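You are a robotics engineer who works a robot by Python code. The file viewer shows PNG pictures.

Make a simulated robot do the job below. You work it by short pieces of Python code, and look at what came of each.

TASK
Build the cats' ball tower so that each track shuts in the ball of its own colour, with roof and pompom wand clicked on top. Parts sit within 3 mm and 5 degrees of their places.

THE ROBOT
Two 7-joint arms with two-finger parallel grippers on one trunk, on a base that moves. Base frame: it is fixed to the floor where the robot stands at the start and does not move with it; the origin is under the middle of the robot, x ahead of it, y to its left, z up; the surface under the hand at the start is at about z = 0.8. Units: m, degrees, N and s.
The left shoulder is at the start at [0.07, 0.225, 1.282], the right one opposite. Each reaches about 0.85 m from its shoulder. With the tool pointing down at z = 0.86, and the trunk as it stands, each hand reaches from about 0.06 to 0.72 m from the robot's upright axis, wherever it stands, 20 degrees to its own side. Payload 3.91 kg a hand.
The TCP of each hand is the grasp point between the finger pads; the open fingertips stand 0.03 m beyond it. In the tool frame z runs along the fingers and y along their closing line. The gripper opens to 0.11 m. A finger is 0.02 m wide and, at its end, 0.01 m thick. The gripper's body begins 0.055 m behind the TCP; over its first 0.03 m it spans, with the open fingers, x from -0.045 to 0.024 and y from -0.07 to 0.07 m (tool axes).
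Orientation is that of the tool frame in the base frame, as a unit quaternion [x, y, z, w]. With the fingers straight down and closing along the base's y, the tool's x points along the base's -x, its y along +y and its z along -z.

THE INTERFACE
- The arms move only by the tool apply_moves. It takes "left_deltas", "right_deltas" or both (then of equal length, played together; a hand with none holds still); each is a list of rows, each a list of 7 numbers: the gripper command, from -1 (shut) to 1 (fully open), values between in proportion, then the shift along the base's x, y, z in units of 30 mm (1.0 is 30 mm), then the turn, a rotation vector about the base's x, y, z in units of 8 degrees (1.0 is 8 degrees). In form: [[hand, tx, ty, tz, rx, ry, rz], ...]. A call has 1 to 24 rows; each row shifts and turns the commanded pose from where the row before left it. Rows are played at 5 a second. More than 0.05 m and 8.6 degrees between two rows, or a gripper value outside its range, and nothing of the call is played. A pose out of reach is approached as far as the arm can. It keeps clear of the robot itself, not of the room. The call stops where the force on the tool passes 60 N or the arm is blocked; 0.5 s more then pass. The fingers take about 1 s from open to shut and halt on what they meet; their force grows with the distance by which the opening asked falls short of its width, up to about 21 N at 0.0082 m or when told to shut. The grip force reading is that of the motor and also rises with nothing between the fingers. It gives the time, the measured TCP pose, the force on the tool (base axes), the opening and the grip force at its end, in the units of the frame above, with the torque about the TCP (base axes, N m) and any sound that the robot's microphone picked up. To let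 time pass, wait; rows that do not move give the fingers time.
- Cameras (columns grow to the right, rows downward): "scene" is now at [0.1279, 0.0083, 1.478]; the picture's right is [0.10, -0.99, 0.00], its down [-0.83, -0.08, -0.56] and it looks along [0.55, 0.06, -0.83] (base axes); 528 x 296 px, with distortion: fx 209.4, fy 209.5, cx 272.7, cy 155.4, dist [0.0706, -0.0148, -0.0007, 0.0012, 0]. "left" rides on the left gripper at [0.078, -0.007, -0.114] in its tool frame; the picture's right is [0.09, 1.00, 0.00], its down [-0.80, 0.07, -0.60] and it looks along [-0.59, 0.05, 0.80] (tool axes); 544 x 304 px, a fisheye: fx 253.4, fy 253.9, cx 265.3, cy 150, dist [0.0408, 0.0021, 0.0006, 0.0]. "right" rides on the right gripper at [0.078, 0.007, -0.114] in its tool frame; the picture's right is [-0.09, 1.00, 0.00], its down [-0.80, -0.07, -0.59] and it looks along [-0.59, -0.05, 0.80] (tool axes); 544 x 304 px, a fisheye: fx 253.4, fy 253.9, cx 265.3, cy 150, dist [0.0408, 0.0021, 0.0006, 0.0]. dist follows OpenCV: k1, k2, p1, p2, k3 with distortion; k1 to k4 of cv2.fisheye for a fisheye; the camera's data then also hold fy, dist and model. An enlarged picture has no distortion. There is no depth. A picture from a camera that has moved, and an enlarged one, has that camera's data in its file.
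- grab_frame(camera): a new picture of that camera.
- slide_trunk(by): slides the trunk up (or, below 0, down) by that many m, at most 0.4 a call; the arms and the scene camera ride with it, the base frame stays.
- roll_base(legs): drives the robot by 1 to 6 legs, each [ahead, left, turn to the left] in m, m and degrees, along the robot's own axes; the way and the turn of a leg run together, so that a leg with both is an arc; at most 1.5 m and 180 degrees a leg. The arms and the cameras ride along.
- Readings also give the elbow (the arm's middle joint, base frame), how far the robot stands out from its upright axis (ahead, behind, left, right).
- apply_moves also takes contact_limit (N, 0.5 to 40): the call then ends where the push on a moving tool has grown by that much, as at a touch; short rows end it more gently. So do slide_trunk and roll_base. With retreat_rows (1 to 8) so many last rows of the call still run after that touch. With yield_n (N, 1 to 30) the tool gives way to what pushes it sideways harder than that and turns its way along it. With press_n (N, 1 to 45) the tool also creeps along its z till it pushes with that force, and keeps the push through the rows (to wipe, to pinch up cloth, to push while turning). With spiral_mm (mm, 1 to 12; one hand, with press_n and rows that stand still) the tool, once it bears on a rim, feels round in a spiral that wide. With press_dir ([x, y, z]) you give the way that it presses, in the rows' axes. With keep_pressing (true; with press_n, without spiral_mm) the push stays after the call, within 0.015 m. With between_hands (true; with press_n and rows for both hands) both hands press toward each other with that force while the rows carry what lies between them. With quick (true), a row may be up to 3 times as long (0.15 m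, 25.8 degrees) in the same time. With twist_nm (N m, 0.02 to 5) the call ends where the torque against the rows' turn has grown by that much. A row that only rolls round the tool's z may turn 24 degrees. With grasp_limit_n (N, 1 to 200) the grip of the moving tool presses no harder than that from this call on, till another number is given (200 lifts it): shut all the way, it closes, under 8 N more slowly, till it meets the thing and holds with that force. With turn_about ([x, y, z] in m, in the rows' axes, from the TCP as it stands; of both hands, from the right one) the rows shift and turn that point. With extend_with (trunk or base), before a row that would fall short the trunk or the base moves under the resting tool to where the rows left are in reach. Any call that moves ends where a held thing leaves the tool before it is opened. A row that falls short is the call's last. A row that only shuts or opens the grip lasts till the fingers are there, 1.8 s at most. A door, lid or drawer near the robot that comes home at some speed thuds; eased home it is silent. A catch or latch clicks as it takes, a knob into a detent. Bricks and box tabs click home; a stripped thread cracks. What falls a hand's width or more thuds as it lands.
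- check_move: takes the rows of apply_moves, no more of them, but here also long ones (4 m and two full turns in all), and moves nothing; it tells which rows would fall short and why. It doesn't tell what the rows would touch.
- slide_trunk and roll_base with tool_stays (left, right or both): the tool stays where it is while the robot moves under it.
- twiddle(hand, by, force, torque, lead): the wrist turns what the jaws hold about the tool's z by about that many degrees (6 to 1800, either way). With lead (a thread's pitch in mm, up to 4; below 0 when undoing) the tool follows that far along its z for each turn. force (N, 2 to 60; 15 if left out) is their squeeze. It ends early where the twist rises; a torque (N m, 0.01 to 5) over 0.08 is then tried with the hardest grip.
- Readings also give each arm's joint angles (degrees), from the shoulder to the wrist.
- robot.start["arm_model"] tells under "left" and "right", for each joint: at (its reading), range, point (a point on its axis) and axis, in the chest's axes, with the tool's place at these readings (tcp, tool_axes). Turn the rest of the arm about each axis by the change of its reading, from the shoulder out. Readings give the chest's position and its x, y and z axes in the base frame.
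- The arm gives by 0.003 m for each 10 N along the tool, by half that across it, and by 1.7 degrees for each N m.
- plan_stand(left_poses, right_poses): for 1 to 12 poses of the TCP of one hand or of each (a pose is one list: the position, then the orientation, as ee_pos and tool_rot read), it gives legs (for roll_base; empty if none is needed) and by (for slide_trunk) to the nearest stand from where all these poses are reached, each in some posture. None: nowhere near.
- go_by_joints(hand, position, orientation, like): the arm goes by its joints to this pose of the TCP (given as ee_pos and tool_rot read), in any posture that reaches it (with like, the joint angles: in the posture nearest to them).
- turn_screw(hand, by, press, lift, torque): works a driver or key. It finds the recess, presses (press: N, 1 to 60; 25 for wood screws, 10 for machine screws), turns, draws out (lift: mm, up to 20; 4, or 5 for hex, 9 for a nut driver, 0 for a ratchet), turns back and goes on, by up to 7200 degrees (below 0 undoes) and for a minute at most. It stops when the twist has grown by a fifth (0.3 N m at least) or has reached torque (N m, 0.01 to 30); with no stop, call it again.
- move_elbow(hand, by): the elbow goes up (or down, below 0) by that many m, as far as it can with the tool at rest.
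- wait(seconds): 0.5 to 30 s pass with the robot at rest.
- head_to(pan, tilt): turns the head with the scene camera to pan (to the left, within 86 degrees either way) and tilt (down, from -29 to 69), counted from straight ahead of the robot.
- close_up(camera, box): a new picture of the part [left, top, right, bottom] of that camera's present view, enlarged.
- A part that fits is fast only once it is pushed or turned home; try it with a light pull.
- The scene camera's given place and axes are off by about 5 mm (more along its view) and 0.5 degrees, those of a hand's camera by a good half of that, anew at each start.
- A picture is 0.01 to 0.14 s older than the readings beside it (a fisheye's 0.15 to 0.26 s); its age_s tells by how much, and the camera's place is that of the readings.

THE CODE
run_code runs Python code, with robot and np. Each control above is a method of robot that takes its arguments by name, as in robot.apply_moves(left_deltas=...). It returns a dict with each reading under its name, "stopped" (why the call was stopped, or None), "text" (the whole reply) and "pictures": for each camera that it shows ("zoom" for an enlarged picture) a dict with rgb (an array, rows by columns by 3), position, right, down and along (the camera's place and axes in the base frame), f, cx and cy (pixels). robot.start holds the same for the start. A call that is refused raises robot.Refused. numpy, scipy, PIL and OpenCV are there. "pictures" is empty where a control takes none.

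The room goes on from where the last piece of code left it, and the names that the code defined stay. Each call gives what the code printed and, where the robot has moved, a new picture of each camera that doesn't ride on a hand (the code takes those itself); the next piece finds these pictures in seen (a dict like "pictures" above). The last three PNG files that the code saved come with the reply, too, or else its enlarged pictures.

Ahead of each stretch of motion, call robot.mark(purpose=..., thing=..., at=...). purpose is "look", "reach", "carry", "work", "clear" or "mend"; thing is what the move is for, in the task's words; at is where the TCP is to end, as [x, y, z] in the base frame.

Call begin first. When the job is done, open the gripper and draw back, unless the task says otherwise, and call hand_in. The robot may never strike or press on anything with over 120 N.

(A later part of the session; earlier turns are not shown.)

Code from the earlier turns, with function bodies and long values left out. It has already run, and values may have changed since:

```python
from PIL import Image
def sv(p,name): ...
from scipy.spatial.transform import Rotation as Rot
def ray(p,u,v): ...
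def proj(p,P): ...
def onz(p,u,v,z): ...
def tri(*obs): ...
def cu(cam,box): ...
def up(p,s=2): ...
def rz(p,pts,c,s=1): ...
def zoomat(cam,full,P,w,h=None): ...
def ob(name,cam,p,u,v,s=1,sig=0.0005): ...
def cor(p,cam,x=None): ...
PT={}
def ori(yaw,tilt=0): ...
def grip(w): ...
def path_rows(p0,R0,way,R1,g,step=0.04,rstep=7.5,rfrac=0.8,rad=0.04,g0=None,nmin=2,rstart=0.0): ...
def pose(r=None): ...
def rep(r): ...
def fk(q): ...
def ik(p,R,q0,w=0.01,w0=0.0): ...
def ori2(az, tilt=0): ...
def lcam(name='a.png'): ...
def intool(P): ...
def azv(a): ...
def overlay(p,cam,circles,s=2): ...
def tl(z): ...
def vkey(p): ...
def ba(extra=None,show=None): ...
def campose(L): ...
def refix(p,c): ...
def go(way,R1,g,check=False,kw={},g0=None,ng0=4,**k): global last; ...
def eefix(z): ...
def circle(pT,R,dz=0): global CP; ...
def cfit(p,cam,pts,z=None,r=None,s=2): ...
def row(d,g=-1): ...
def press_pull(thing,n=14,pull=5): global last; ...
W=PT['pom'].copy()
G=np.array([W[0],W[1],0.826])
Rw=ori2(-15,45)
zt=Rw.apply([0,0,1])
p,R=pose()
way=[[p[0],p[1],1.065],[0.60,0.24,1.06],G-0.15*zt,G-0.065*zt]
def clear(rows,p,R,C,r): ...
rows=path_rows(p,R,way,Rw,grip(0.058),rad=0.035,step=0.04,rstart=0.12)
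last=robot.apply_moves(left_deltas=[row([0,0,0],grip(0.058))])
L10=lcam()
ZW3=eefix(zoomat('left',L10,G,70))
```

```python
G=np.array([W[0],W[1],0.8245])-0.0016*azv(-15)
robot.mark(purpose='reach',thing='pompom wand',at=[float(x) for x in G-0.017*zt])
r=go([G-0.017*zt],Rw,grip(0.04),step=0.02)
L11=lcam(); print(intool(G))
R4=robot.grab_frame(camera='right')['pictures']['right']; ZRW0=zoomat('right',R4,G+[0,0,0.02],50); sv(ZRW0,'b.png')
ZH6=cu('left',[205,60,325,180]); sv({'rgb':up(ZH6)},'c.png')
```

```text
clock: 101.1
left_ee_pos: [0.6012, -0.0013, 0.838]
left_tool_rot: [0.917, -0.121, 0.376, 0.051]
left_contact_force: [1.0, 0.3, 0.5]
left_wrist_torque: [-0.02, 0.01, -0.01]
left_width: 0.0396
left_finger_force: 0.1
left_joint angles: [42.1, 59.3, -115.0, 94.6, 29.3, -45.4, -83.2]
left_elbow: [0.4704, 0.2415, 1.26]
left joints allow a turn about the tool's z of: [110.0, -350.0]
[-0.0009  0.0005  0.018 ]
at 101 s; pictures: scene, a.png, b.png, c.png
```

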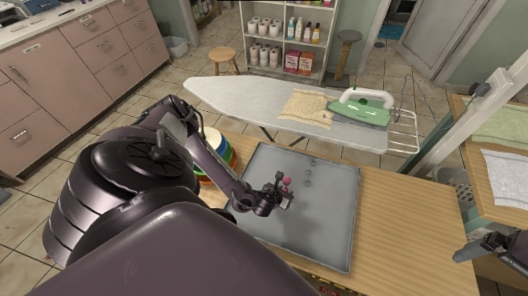

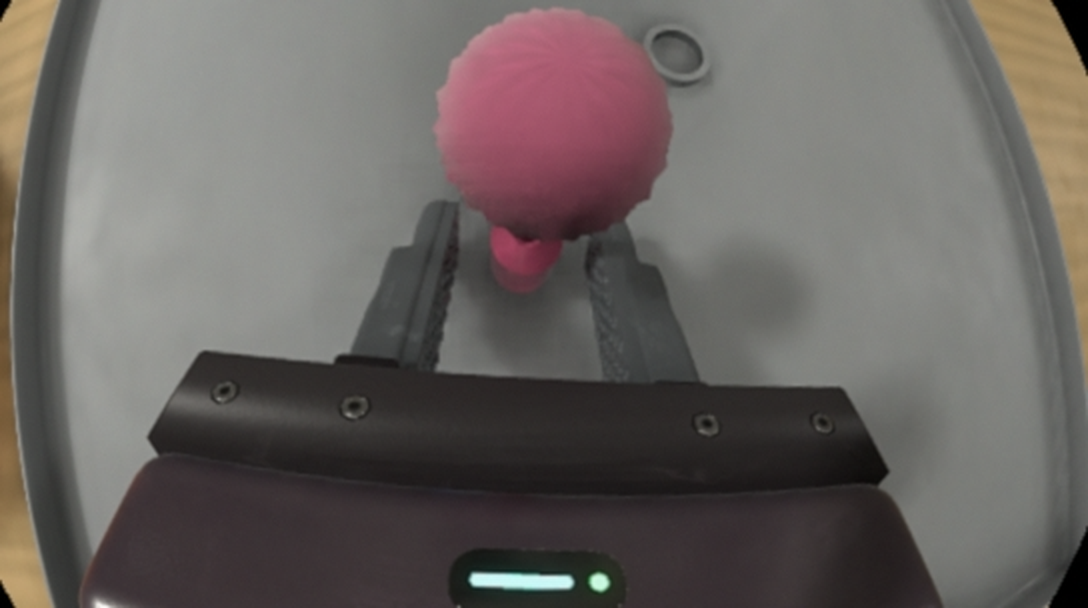

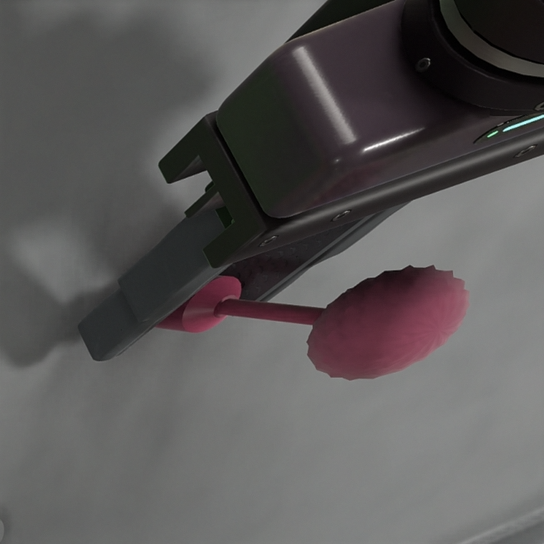

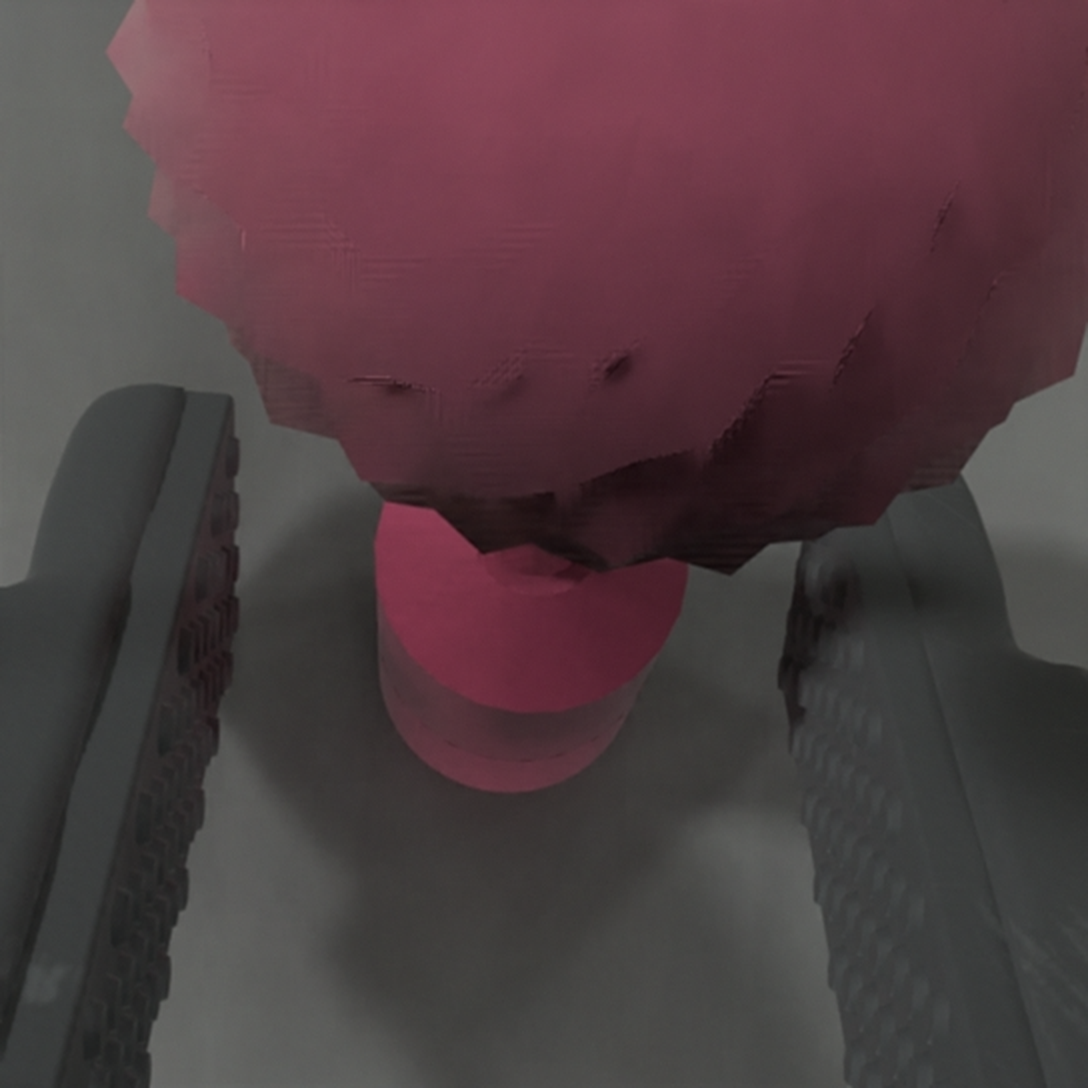

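```python
last=robot.apply_moves(left_deltas=[row([0,0,0])],grasp_limit_n=200); rep(last)
L12=lcam(); ZH7=cu('left',[205,60,325,180]); Pw=pose()
q=eefix(ZH7); Image.fromarray(overlay(q,'left',[(G,0.01,0.836),(G,0.01,0.803)])).save('c.png'); ZH7e=q
ZRW1=zoomat('right',R4,G+[0,0,0.02],50); Image.fromarray(np.hstack([ZRW0['rgb'],ZRW1['rgb']])).save('b.png')
Bt=intool([G[0],G[1],0.803]); print(Bt)
p,R=pose()
for daz in (15,30,45):
    R2=Rot.from_euler('z',daz,degrees=True)*R; t=np.array([0.6614,0.3613,1.005+0.014])-R2.apply(Bt)
    print(daz,t); go([[p[0],p[1],0.90],[t[0]-0.005,t[1]-0.15,t[2]+0.025],t+[0,0,0.025],t],R2,-1,rad=0.04,step=0.035,check=True)
```

```text
clock: 102.0
left_ee_pos: [0.6014, -0.0017, 0.8382]
left_tool_rot: [0.918, -0.12, 0.376, 0.049]
left_contact_force: [0.1, 0.2, -0.1]
left_mean force: [0.05, -0.01, -0.04]
left_wrist_torque: [0.01, 0.05, 0.05]
left_width: 0.0192
left_finger_force: 20.8
left_joint angles: [42.1, 59.3, -114.9, 94.6, 29.1, -45.4, -83.1]
left_elbow: [0.4704, 0.2415, 1.26]
left joints allow a turn about the tool's z of: [110.0, -350.0]
[-0.0164  0.0003  0.0333]
15 [0.6497 0.3615 1.0542]
CHECK 17 every row is in reach
30 [0.65   0.3585 1.0542]
CHECK 17 every row is in reach
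45 [0.6512 0.3557 1.0542]
CHECK 17 every row is in reach
at 102 s; pictures: scene, a.png, c.png, b.png
```

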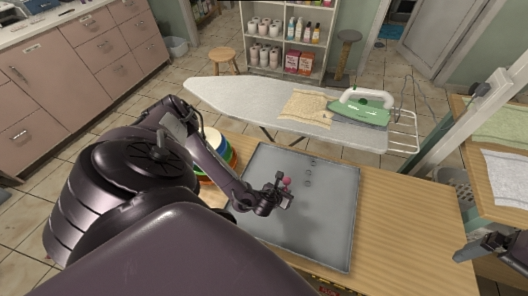

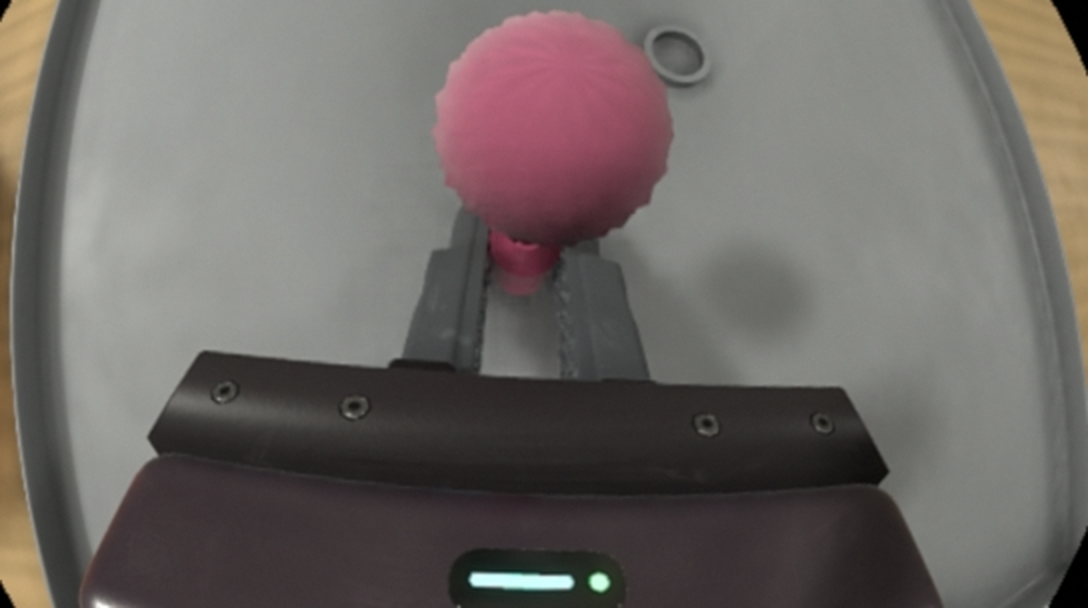

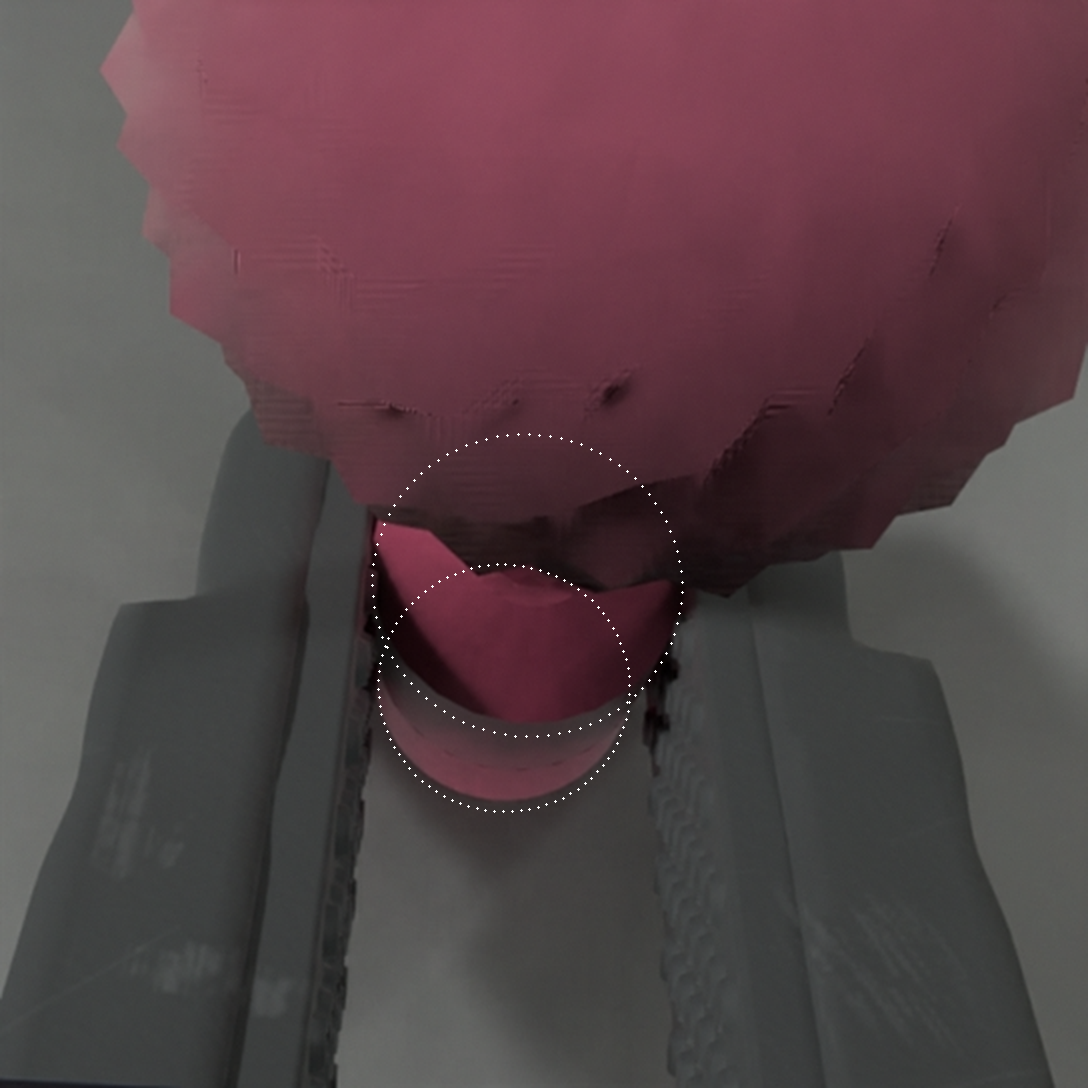

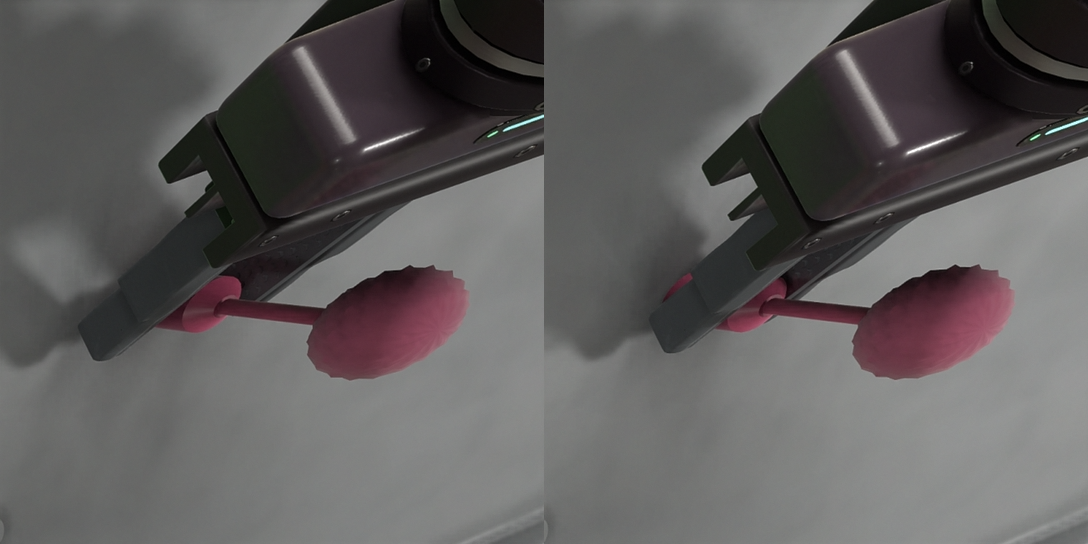

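```python
Bt=intool(np.array([G[0],G[1],0.803])+0.0008*azv(-15)); p,R=pose(); Ut=R.inv().apply([0,0,1])
R2=Rot.from_euler('z',30,degrees=True)*R; t=np.array([0.6614,0.3613,1.005+0.014])-R2.apply(Bt)
robot.mark(purpose='carry',thing='pompom wand',at=[float(t[0]),float(t[1]),float(t[2]-0.026)])
r=go([[p[0],p[1],0.90],[t[0]-0.005,t[1]-0.15,t[2]+0.025],t+[0,0,0.025],t],R2,-1,rad=0.04,step=0.035); print(t)
L13=lcam(); ZH8=eefix(cu('left',[205,75,325,195])); p,R=pose(); Bw=p+R.apply(Bt); print(Bw,R.apply(Ut))
AX=np.array([0.6614,0.3613,0])
Image.fromarray(overlay(ZH8,'left',[(Bw,0.01,Bw[2]),(AX,0.016,0.993),(AX,0.019,0.968)])).save('b.png')
S=robot.grab_frame(camera='scene')['pictures']['scene']; R5=robot.grab_frame(camera='right')['pictures']['right']
ZS11=zoomat('scene',S,AX+[0,0,1.01],60); sv({'rgb':up(ZS11)},'c.png')
```

```text
clock: 105.8
left_ee_pos: [0.6495, 0.3591, 1.0533]
left_tool_rot: [0.918, 0.12, 0.376, -0.047]
left_contact_force: [-0.2, 0.6, 0.4]
left_wrist_torque: [0.0, 0.0, -0.01]
left_width: 0.0192
left_finger_force: 20.7
left_joint angles: [57.4, 121.0, -107.8, 110.0, -1.5, -20.6, -65.3]
left_elbow: [0.2827, 0.3706, 1.461]
left joints allow a turn about the tool's z of: [120.0, -270.0]
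[0.6493 0.3583 1.0542]
[0.6617 0.3619 1.0181] [-0.0006  0.0042  1.    ]
at 106 s; pictures: scene, a.png, b.png, c.png
```

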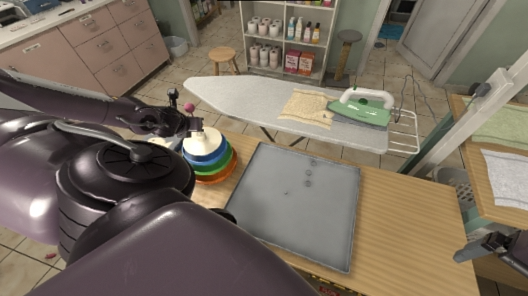

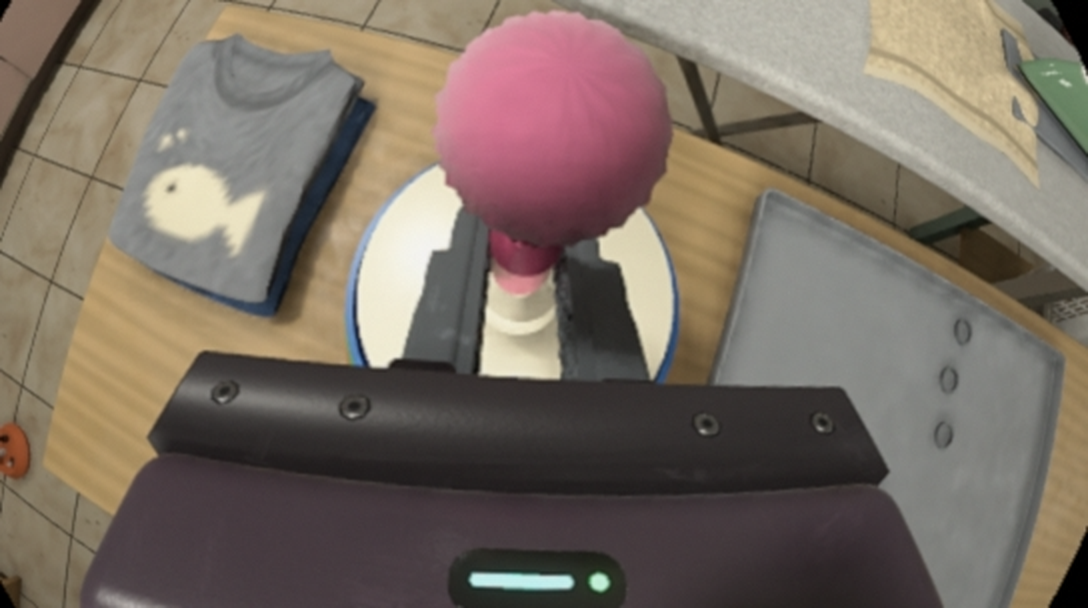

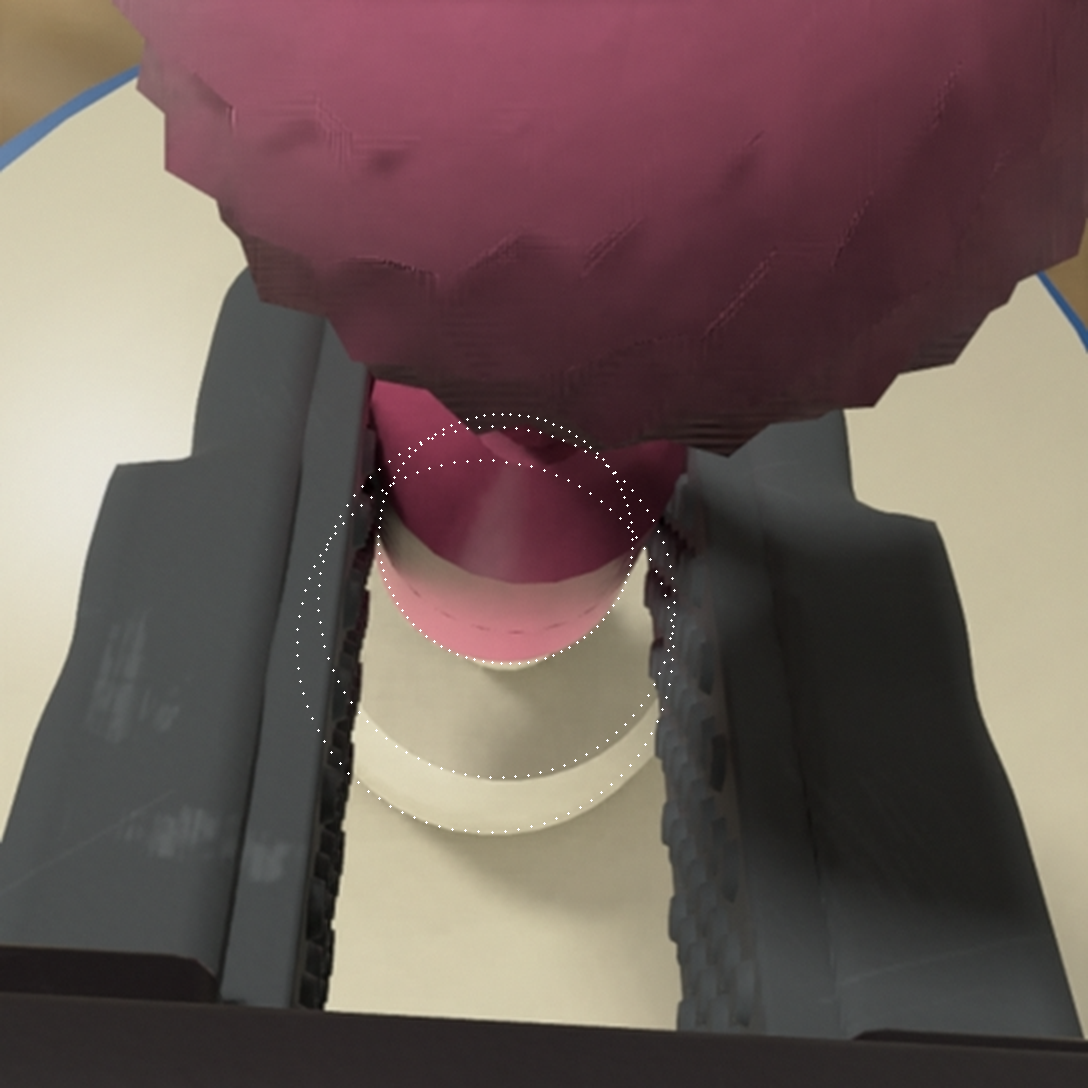

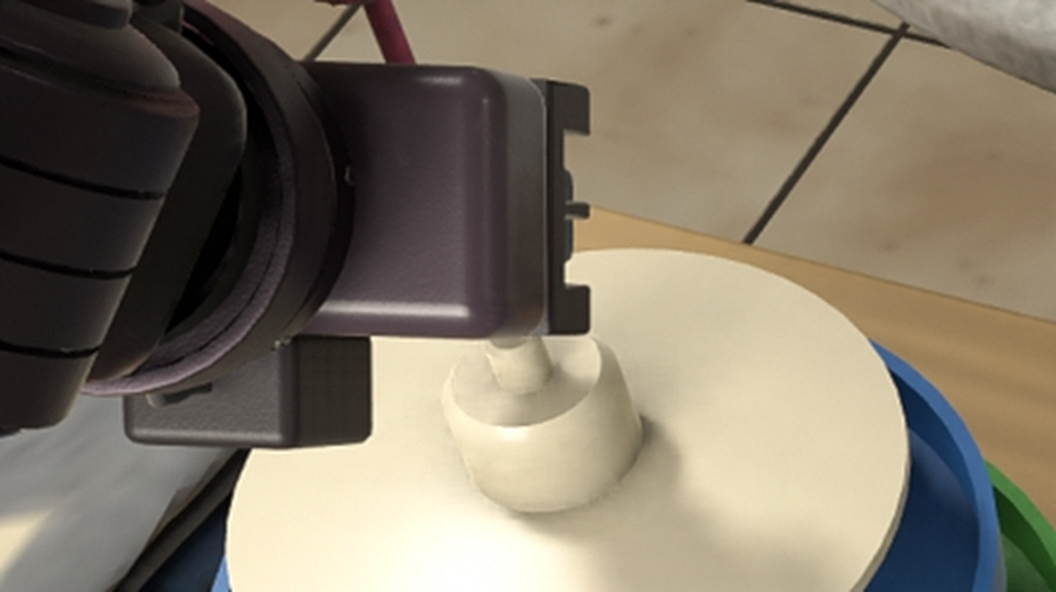

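```python
robot.mark(purpose='carry',thing='pompom wand',at=[0.649,0.358,1.028])
last=robot.apply_moves(left_deltas=[row([-0.0005,-0.0011,-0.005])]+[row([0,0,-0.003])]*8,contact_limit=7); rep(last)
L=lcam(); p,R=pose(); print(p+R.apply(Bt))
```

```text
clock: 108.0
left_ee_pos: [0.6496, 0.3569, 1.036]
left_tool_rot: [0.916, 0.12, 0.379, -0.048]
left_contact_force: [0.3, 0.5, 1.0]
left_wrist_torque: [0.01, -0.01, 0.0]
left_width: 0.0192
left_finger_force: 21.2
left_joint angles: [56.7, 117.7, -110.8, 108.1, 2.5, -21.9, -65.2]
left_elbow: [0.2978, 0.3698, 1.4537]
left joints allow a turn about the tool's z of: [120.0, -270.0]
stopped in row 9 (left hand): the force on the tool changed by as much as was asked; the commanded pose now lies on the row's line, as far along as the tool got
[0.662  0.3598 1.0009]
at 108 s; pictures: scene, a.png
```

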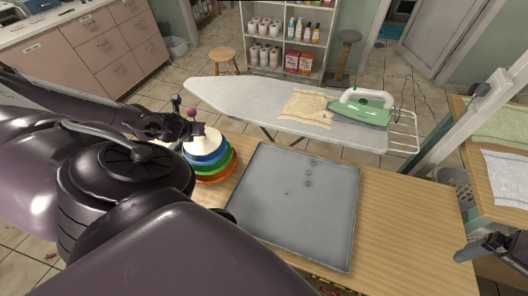

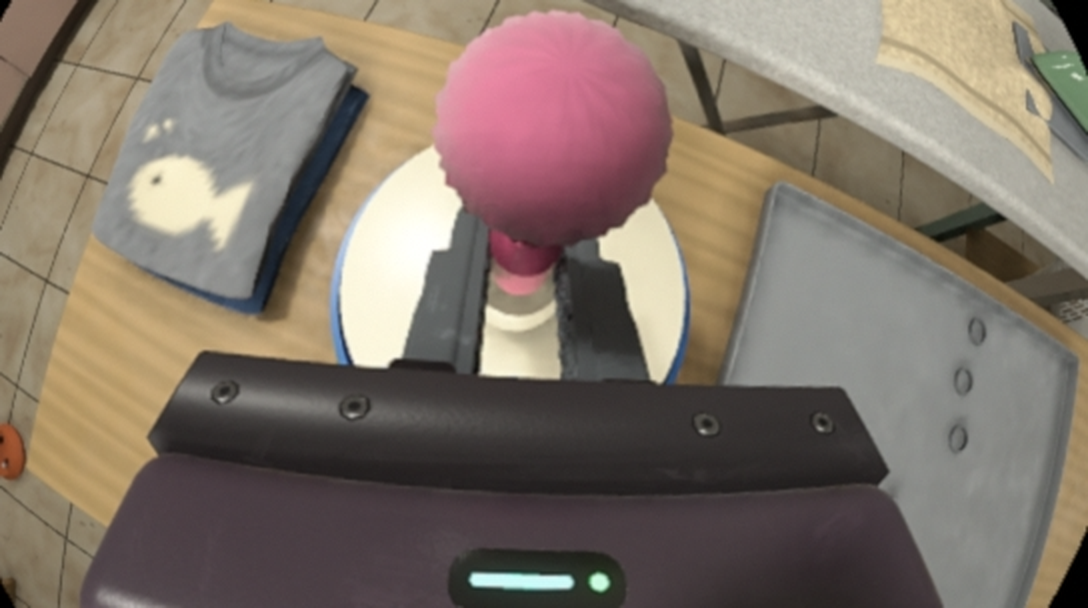

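```python
ZH9=eefix(cu('left',[225,110,295,180])); p,R=pose(); Bw=p+R.apply(Bt)
Image.fromarray(overlay(ZH9,'left',[(Bw,0.01,Bw[2]),(Bw,0.016,0.993),(Bw,0.019,0.968)])).save('b.png')
S=robot.grab_frame(camera='scene')['pictures']['scene']
ZS12=zoomat('scene',S,AX+[0,0,1.01],60); sv({'rgb':up(ZS12)},'c.png'); print(R.apply(Ut))
```

```text
[-0.0074  0.0015  1.    ]
at 108 s; pictures: b.png, c.png
```

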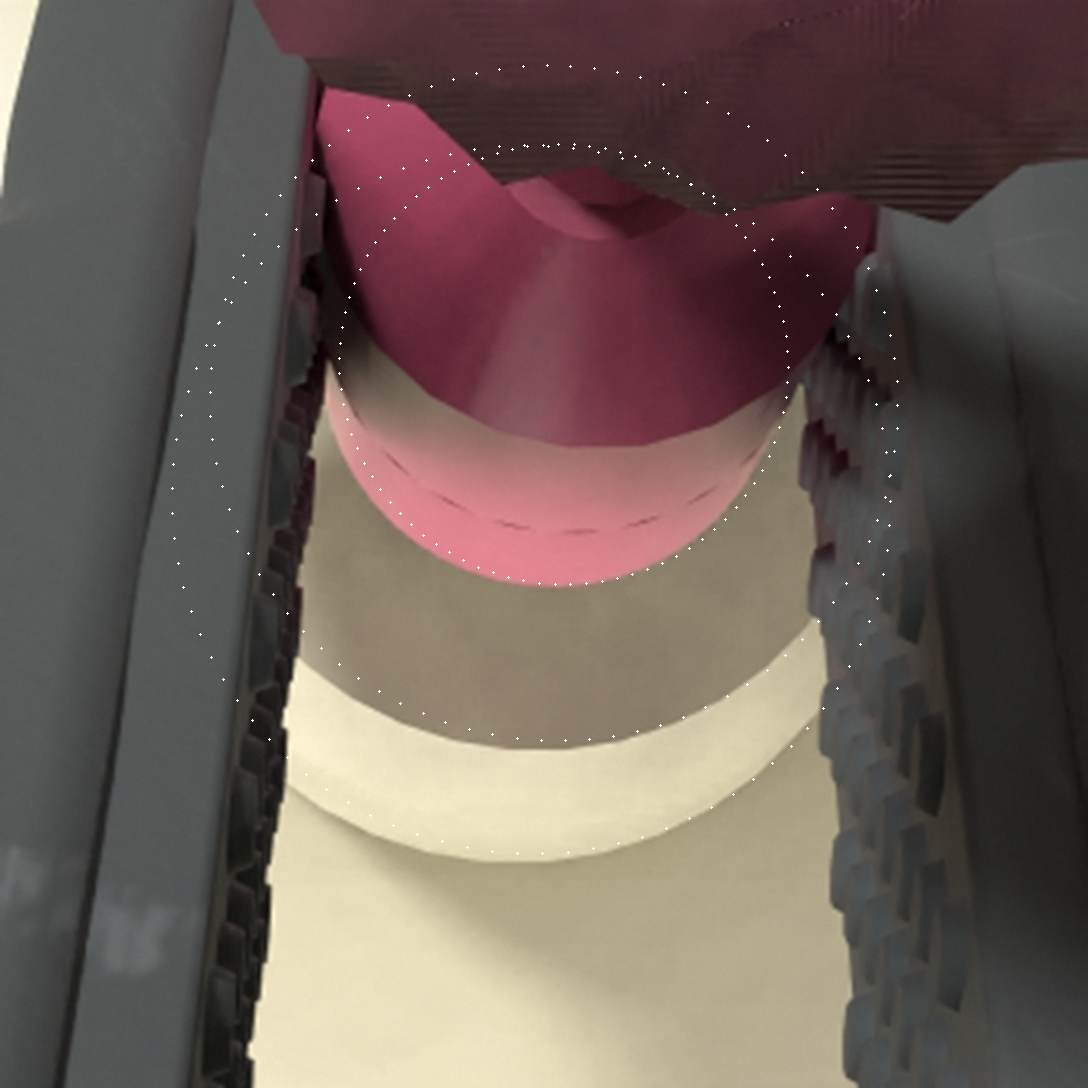

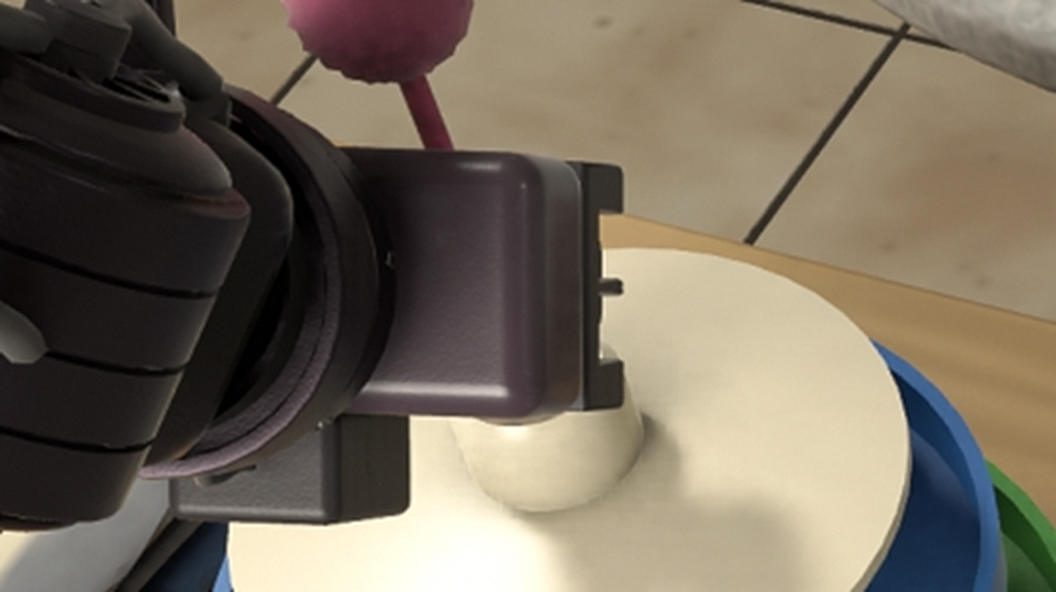

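```python
robot.mark(purpose='work',thing='pompom wand',at=[0.6495,0.357,1.027])
last=robot.apply_moves(left_deltas=[row([0,0,0])]*8,press_n=14,press_dir=[0,0,-1]); rep(last)
L=lcam(); p,R=pose(); print(p+R.apply(Bt))
```

```text
clock: 109.9
left_ee_pos: [0.648, 0.3571, 1.0255]
left_tool_rot: [0.915, 0.122, 0.381, -0.051]
left_contact_force: [-1.7, 2.0, 13.9]
left_mean force: [-0.98, 2.24, 9.07]
left_wrist_torque: [0.1, -0.04, 0.02]
left_width: 0.0192
left_finger_force: 20.8
left_joint angles: [56.4, 115.6, -112.3, 106.6, 4.5, -22.7, -64.8]
left_elbow: [0.3068, 0.3694, 1.4479]
left joints allow a turn about the tool's z of: [120.0, -280.0]
heard: snap
[0.6605 0.3602 0.9904]
at 110 s; pictures: scene, a.png
```

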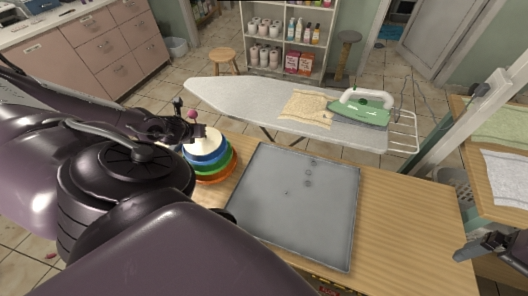

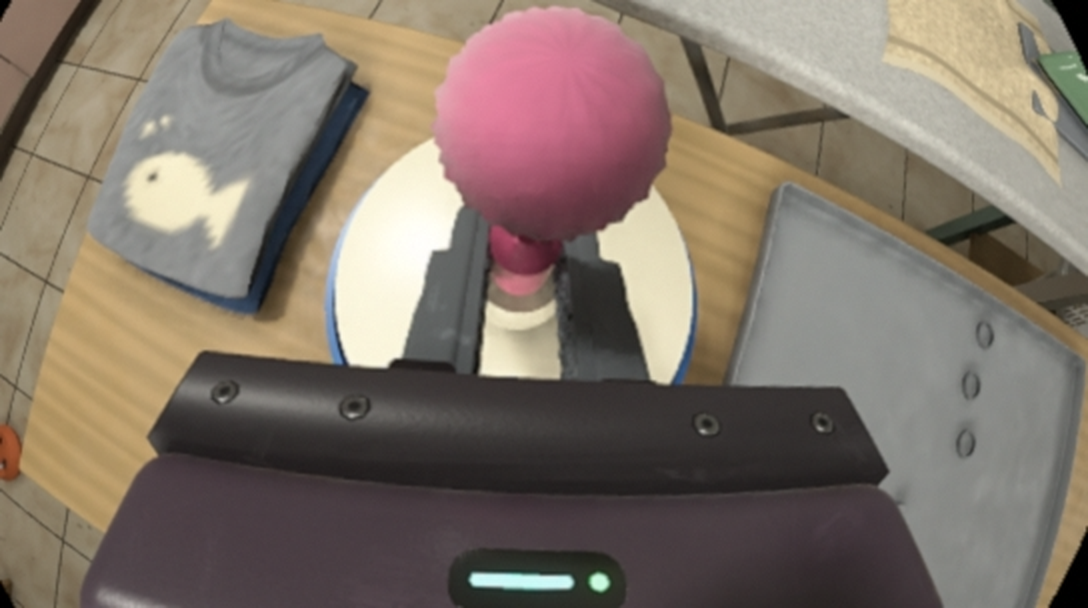

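```python
robot.mark(purpose='work',thing='pompom wand',at=[0.649,0.357,1.027])
last=robot.apply_moves(left_deltas=[row([0,0,0.002])]*3+[row([0,0,0])]*3); rep(last)
L=lcam(); p,R=pose(); print(p+R.apply(Bt))
```

```text
clock: 111.1
left_ee_pos: [0.6483, 0.3572, 1.0256]
left_tool_rot: [0.916, 0.12, 0.379, -0.05]
left_contact_force: [-1.0, 3.8, 0.2]
left_mean force: [-0.61, 2.37, 0.18]
left_wrist_torque: [0.07, -0.14, 0.04]
left_width: 0.0192
left_finger_force: 20.9
left_joint angles: [56.2, 116.1, -111.7, 107.1, 4.0, -22.6, -64.8]
left_elbow: [0.306, 0.3707, 1.4505]
left joints allow a turn about the tool's z of: [120.0, -270.0]
[0.6607 0.3602 0.9905]
at 111 s; pictures: scene, a.png
```

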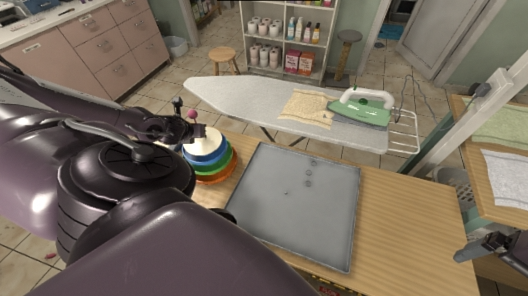

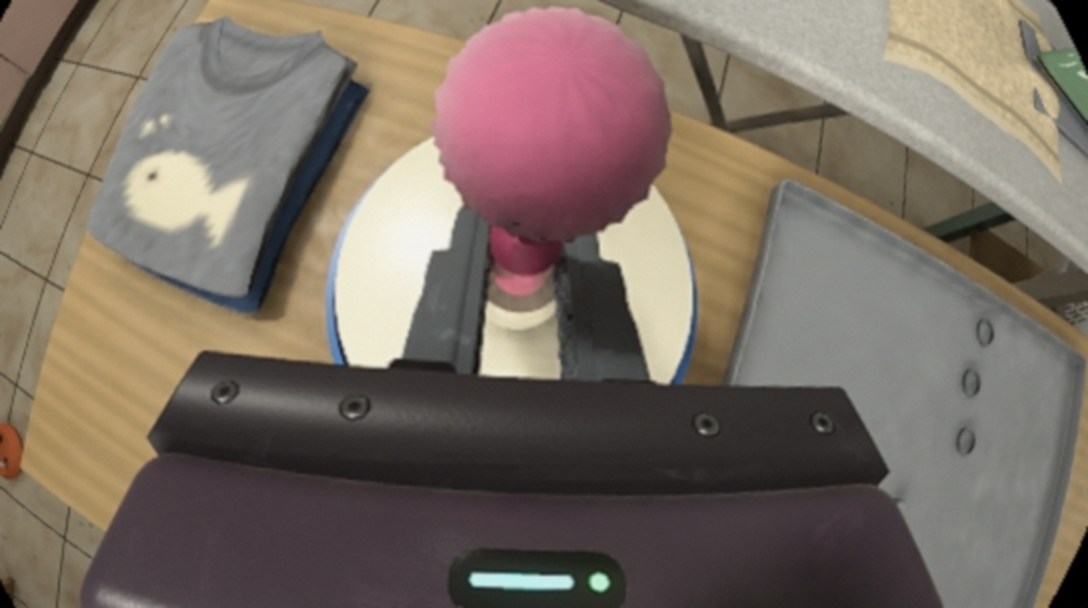

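```python
last=robot.apply_moves(left_deltas=[row([0,0.0004,0.0018])]+[row([0,0,0])]*3); rep(last)
if last['left_mean force'][2]<-2.5 and last['left_ee_pos'][2]<1.028:
    p,R=pose(); zt=R.apply([0,0,1]); e=p-0.13*zt
    robot.mark(purpose='clear',thing='pompom wand',at=[float(x) for x in e])
    last=robot.apply_moves(left_deltas=[row([0,0,0],grip(0.05))]); rep(last)
    r=go([e],None,1,step=0.03)
L=lcam()
```

```text
clock: 112.0
left_ee_pos: [0.6483, 0.3573, 1.0257]
left_tool_rot: [0.917, 0.12, 0.378, -0.049]
left_contact_force: [-0.2, 1.7, -5.7]
left_mean force: [0.32, 1.64, -4.24]
left_wrist_torque: [0.1, -0.06, 0.02]
left_width: 0.0192
left_finger_force: 20.9
left_joint angles: [56.1, 116.3, -111.5, 107.3, 3.7, -22.4, -64.8]
left_elbow: [0.3037, 0.3687, 1.4525]
left joints allow a turn about the tool's z of: [120.0, -270.0]
clock: 113.4
left_ee_pos: [0.6483, 0.3577, 1.0265]
left_tool_rot: [0.917, 0.121, 0.377, -0.049]
left_contact_force: [0.3, -0.1, 0.4]
left_mean force: [0.14, 0.18, 0.32]
left_wrist_torque: [0.02, 0.01, -0.04]
left_width: 0.05
left_finger_force: 0.0
left_joint angles: [56.1, 116.4, -111.5, 107.2, 3.7, -22.2, -64.7]
left_elbow: [0.3037, 0.3687, 1.4525]
left joints allow a turn about the tool's z of: [120.0, -270.0]
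heard: pop
clock: 115.2
left_ee_pos: [0.5614, 0.3353, 1.1187]
left_tool_rot: [0.918, 0.121, 0.375, -0.049]
left_contact_force: [0.4, 0.3, 0.1]
left_wrist_torque: [-0.05, 0.02, 0.02]
left_width: 0.11
left_finger_force: 0.1
left_joint angles: [50.6, 141.9, -105.0, 130.9, 0.5, -20.4, -67.8]
left_elbow: [0.2029, 0.3413, 1.5305]
left joints allow a turn about the tool's z of: [120.0, -240.0]
at 115 s; pictures: scene, a.png
```

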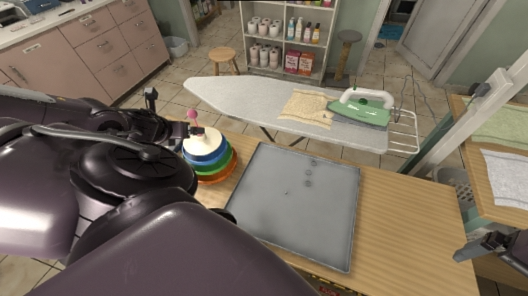

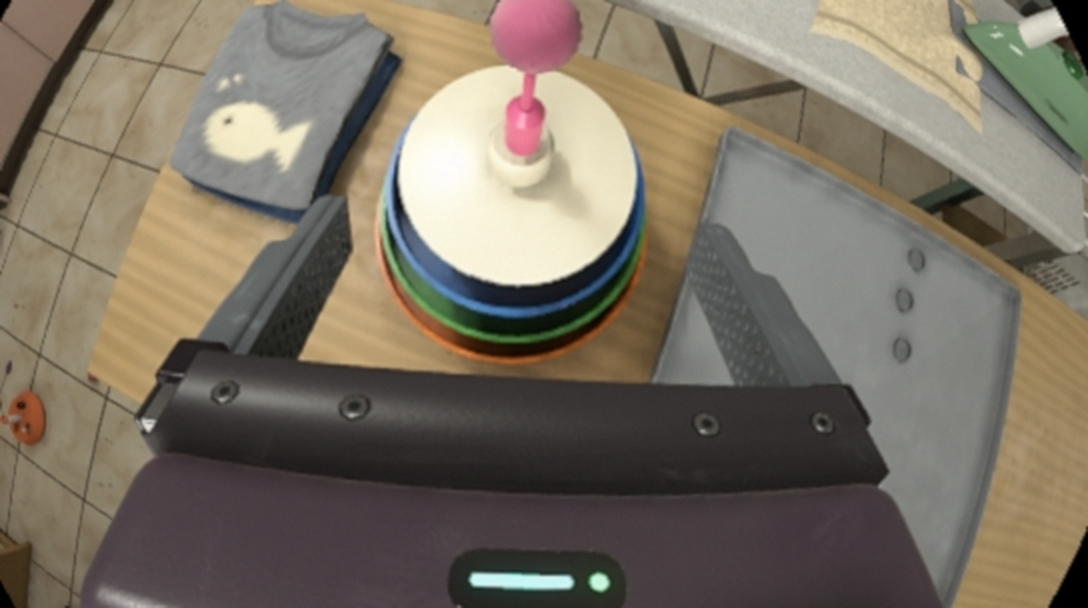

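```python
ZE=eefix(zoomat('left',L,AX+[0,0,1.02],70)); 
Image.fromarray(overlay(ZE,'left',[(AX,0.01,0.993),(AX,0.01,1.026),(AX,0.016,0.993),(AX,0.019,0.968)])).save('a.png')
ZE2=eefix(cu('left',[175,10,340,190]))
Image.fromarray(overlay(ZE2,'left',[(AX,0.1205,0.8302),(AX,0.1045,0.8772),(AX,0.089,0.9262),(AX,0.074,0.959)])).save('b.png')
S=robot.grab_frame(camera='scene')['pictures']['scene']
ZS13=zoomat('scene',S,AX+[0,0,1.01],60); Image.fromarray(up(np.vstack([ZS11['rgb'],ZS13['rgb']]))).save('c.png')
```

```text
at 115 s; pictures: a.png, b.png, c.png
```

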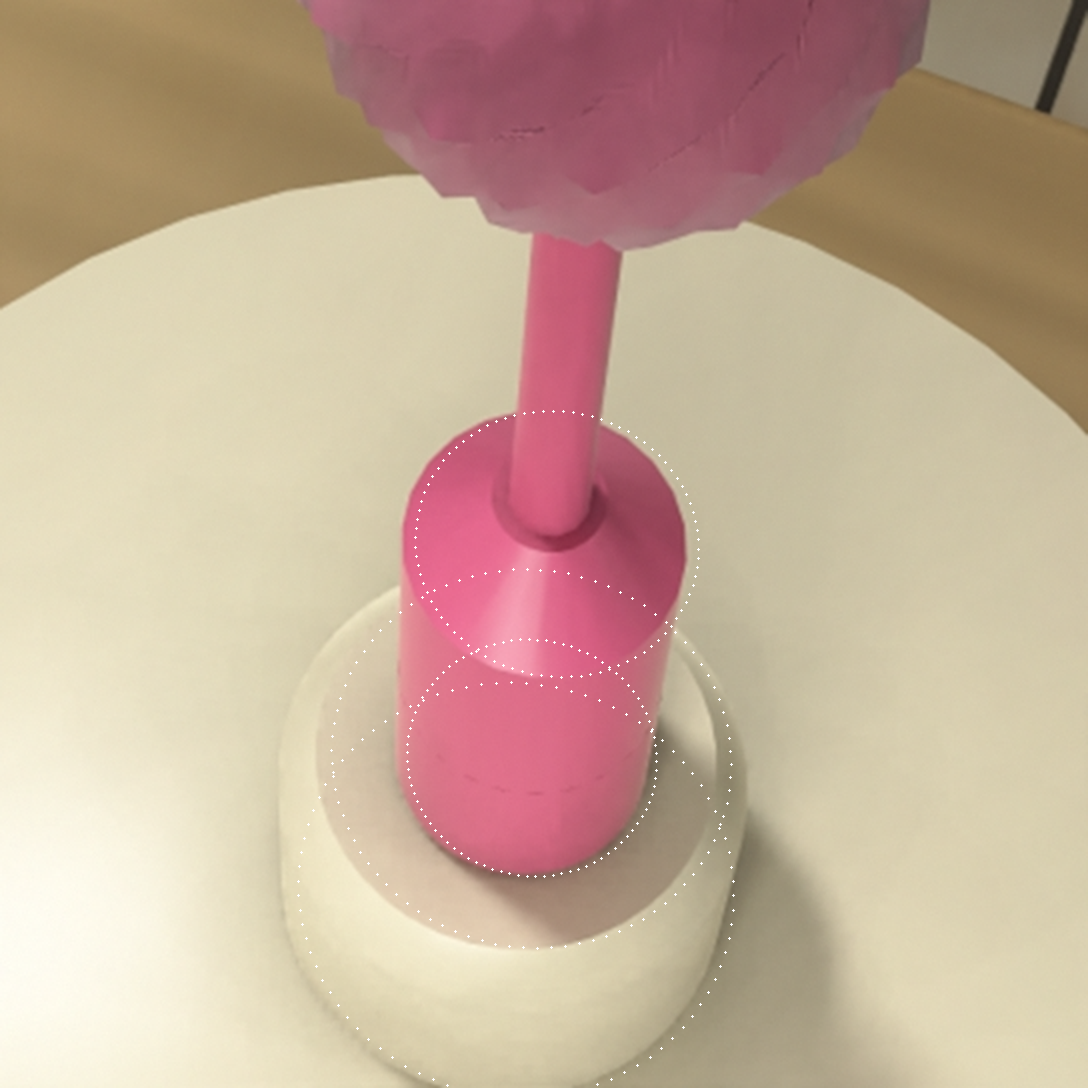

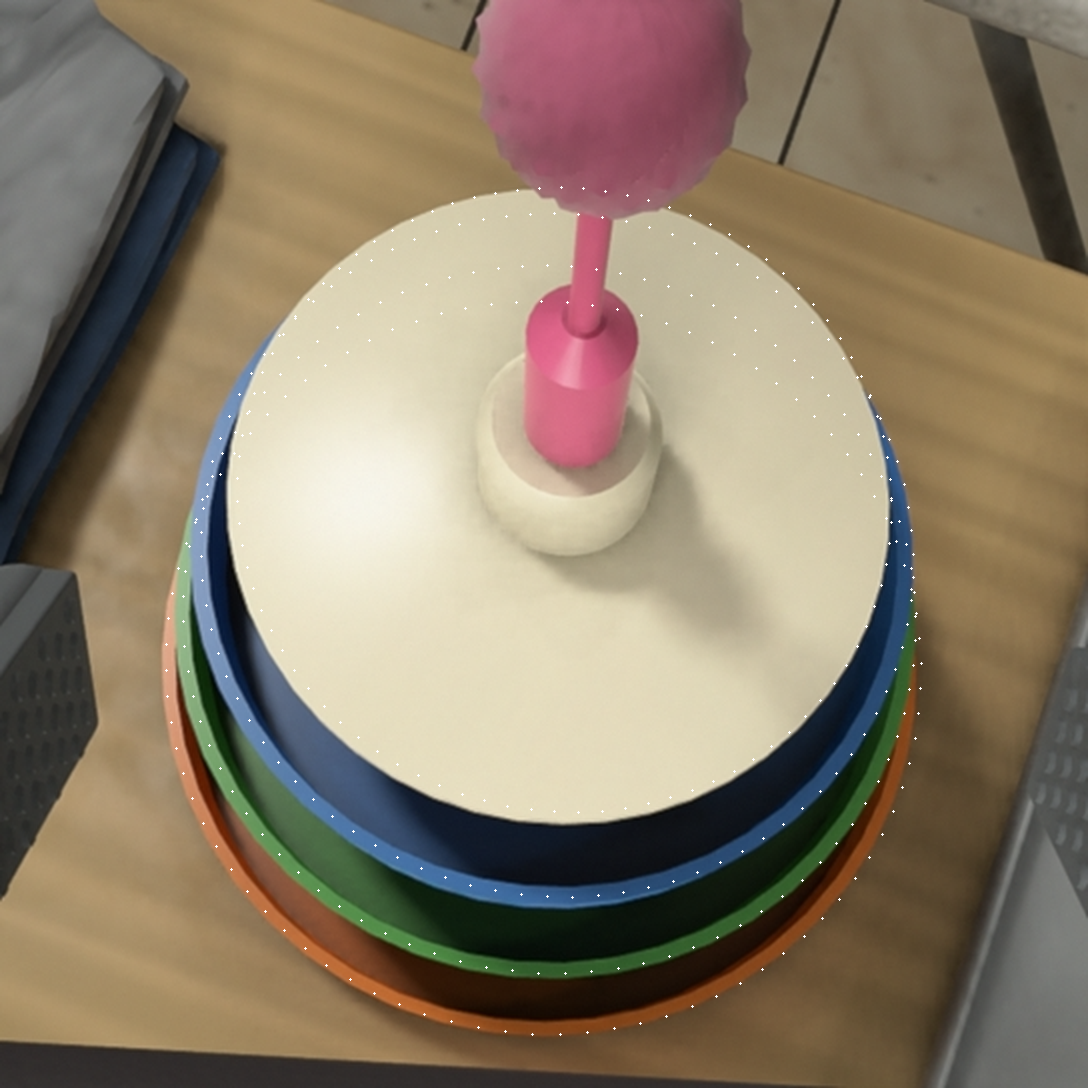

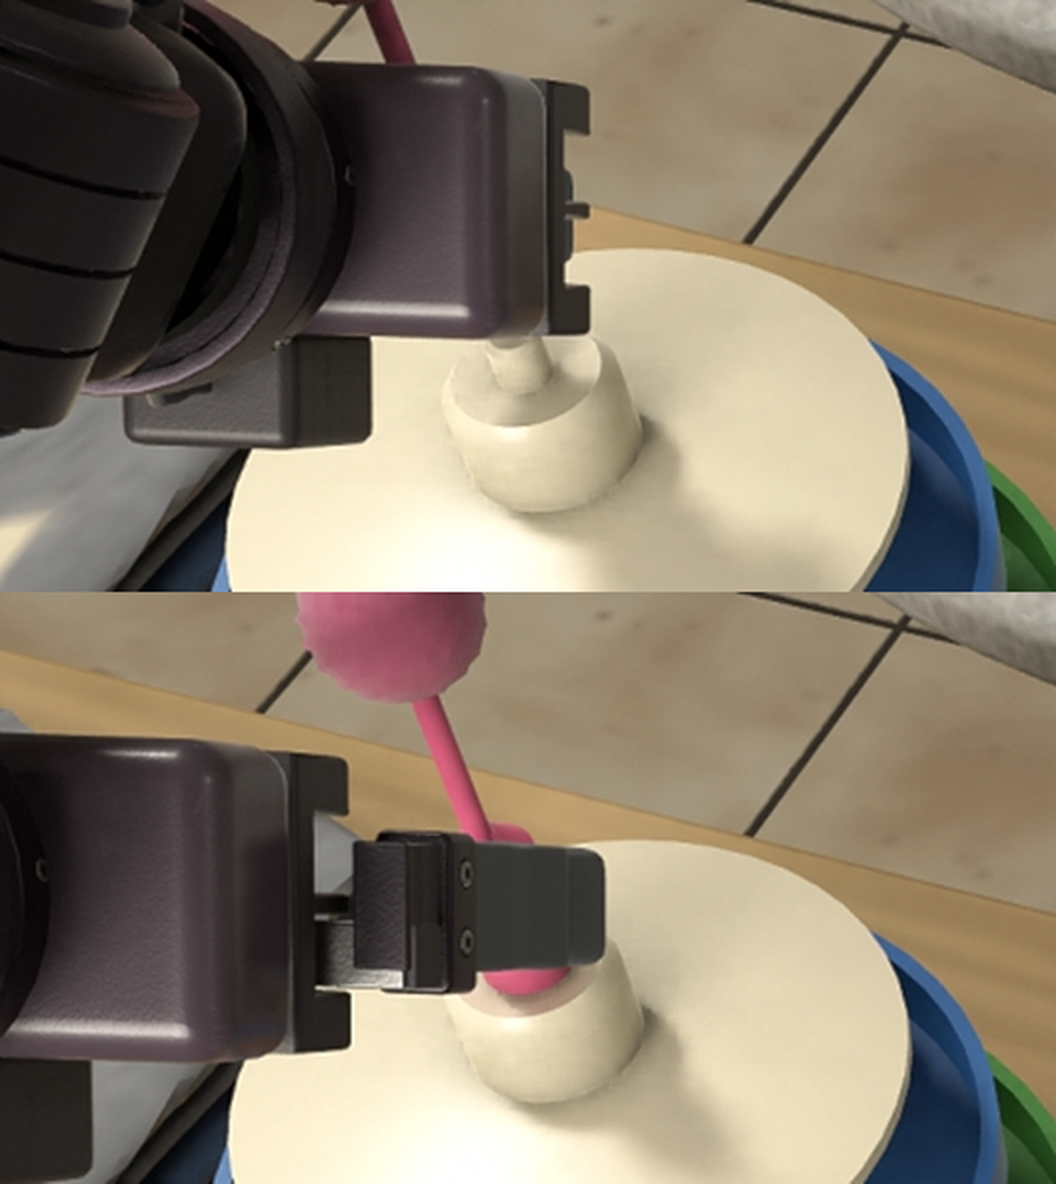

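```python
robot.mark(purpose='mend',thing='pompom wand',at=[0.6483,0.3576,1.026])
p,R=pose()
r=go([[0.6483,0.3578,1.026]],None,grip(0.04),step=0.03)
L=lcam(); ZH10=eefix(cu('left',[205,75,325,195])); sv({'rgb':up(ZH10)},'b.png')
```

```text
clock: 117.0
left_ee_pos: [0.6492, 0.3547, 1.0239]
left_tool_rot: [0.918, 0.121, 0.376, -0.047]
left_contact_force: [0.1, 0.0, -0.5]
left_wrist_torque: [0.0, 0.0, 0.01]
left_width: 0.0401
left_finger_force: 0.1
left_joint angles: [56.2, 116.0, -111.7, 107.2, 3.6, -22.4, -64.6]
left_elbow: [0.3069, 0.3681, 1.45]
left joints allow a turn about the tool's z of: [120.0, -270.0]
at 117 s; pictures: scene, a.png, b.png
```

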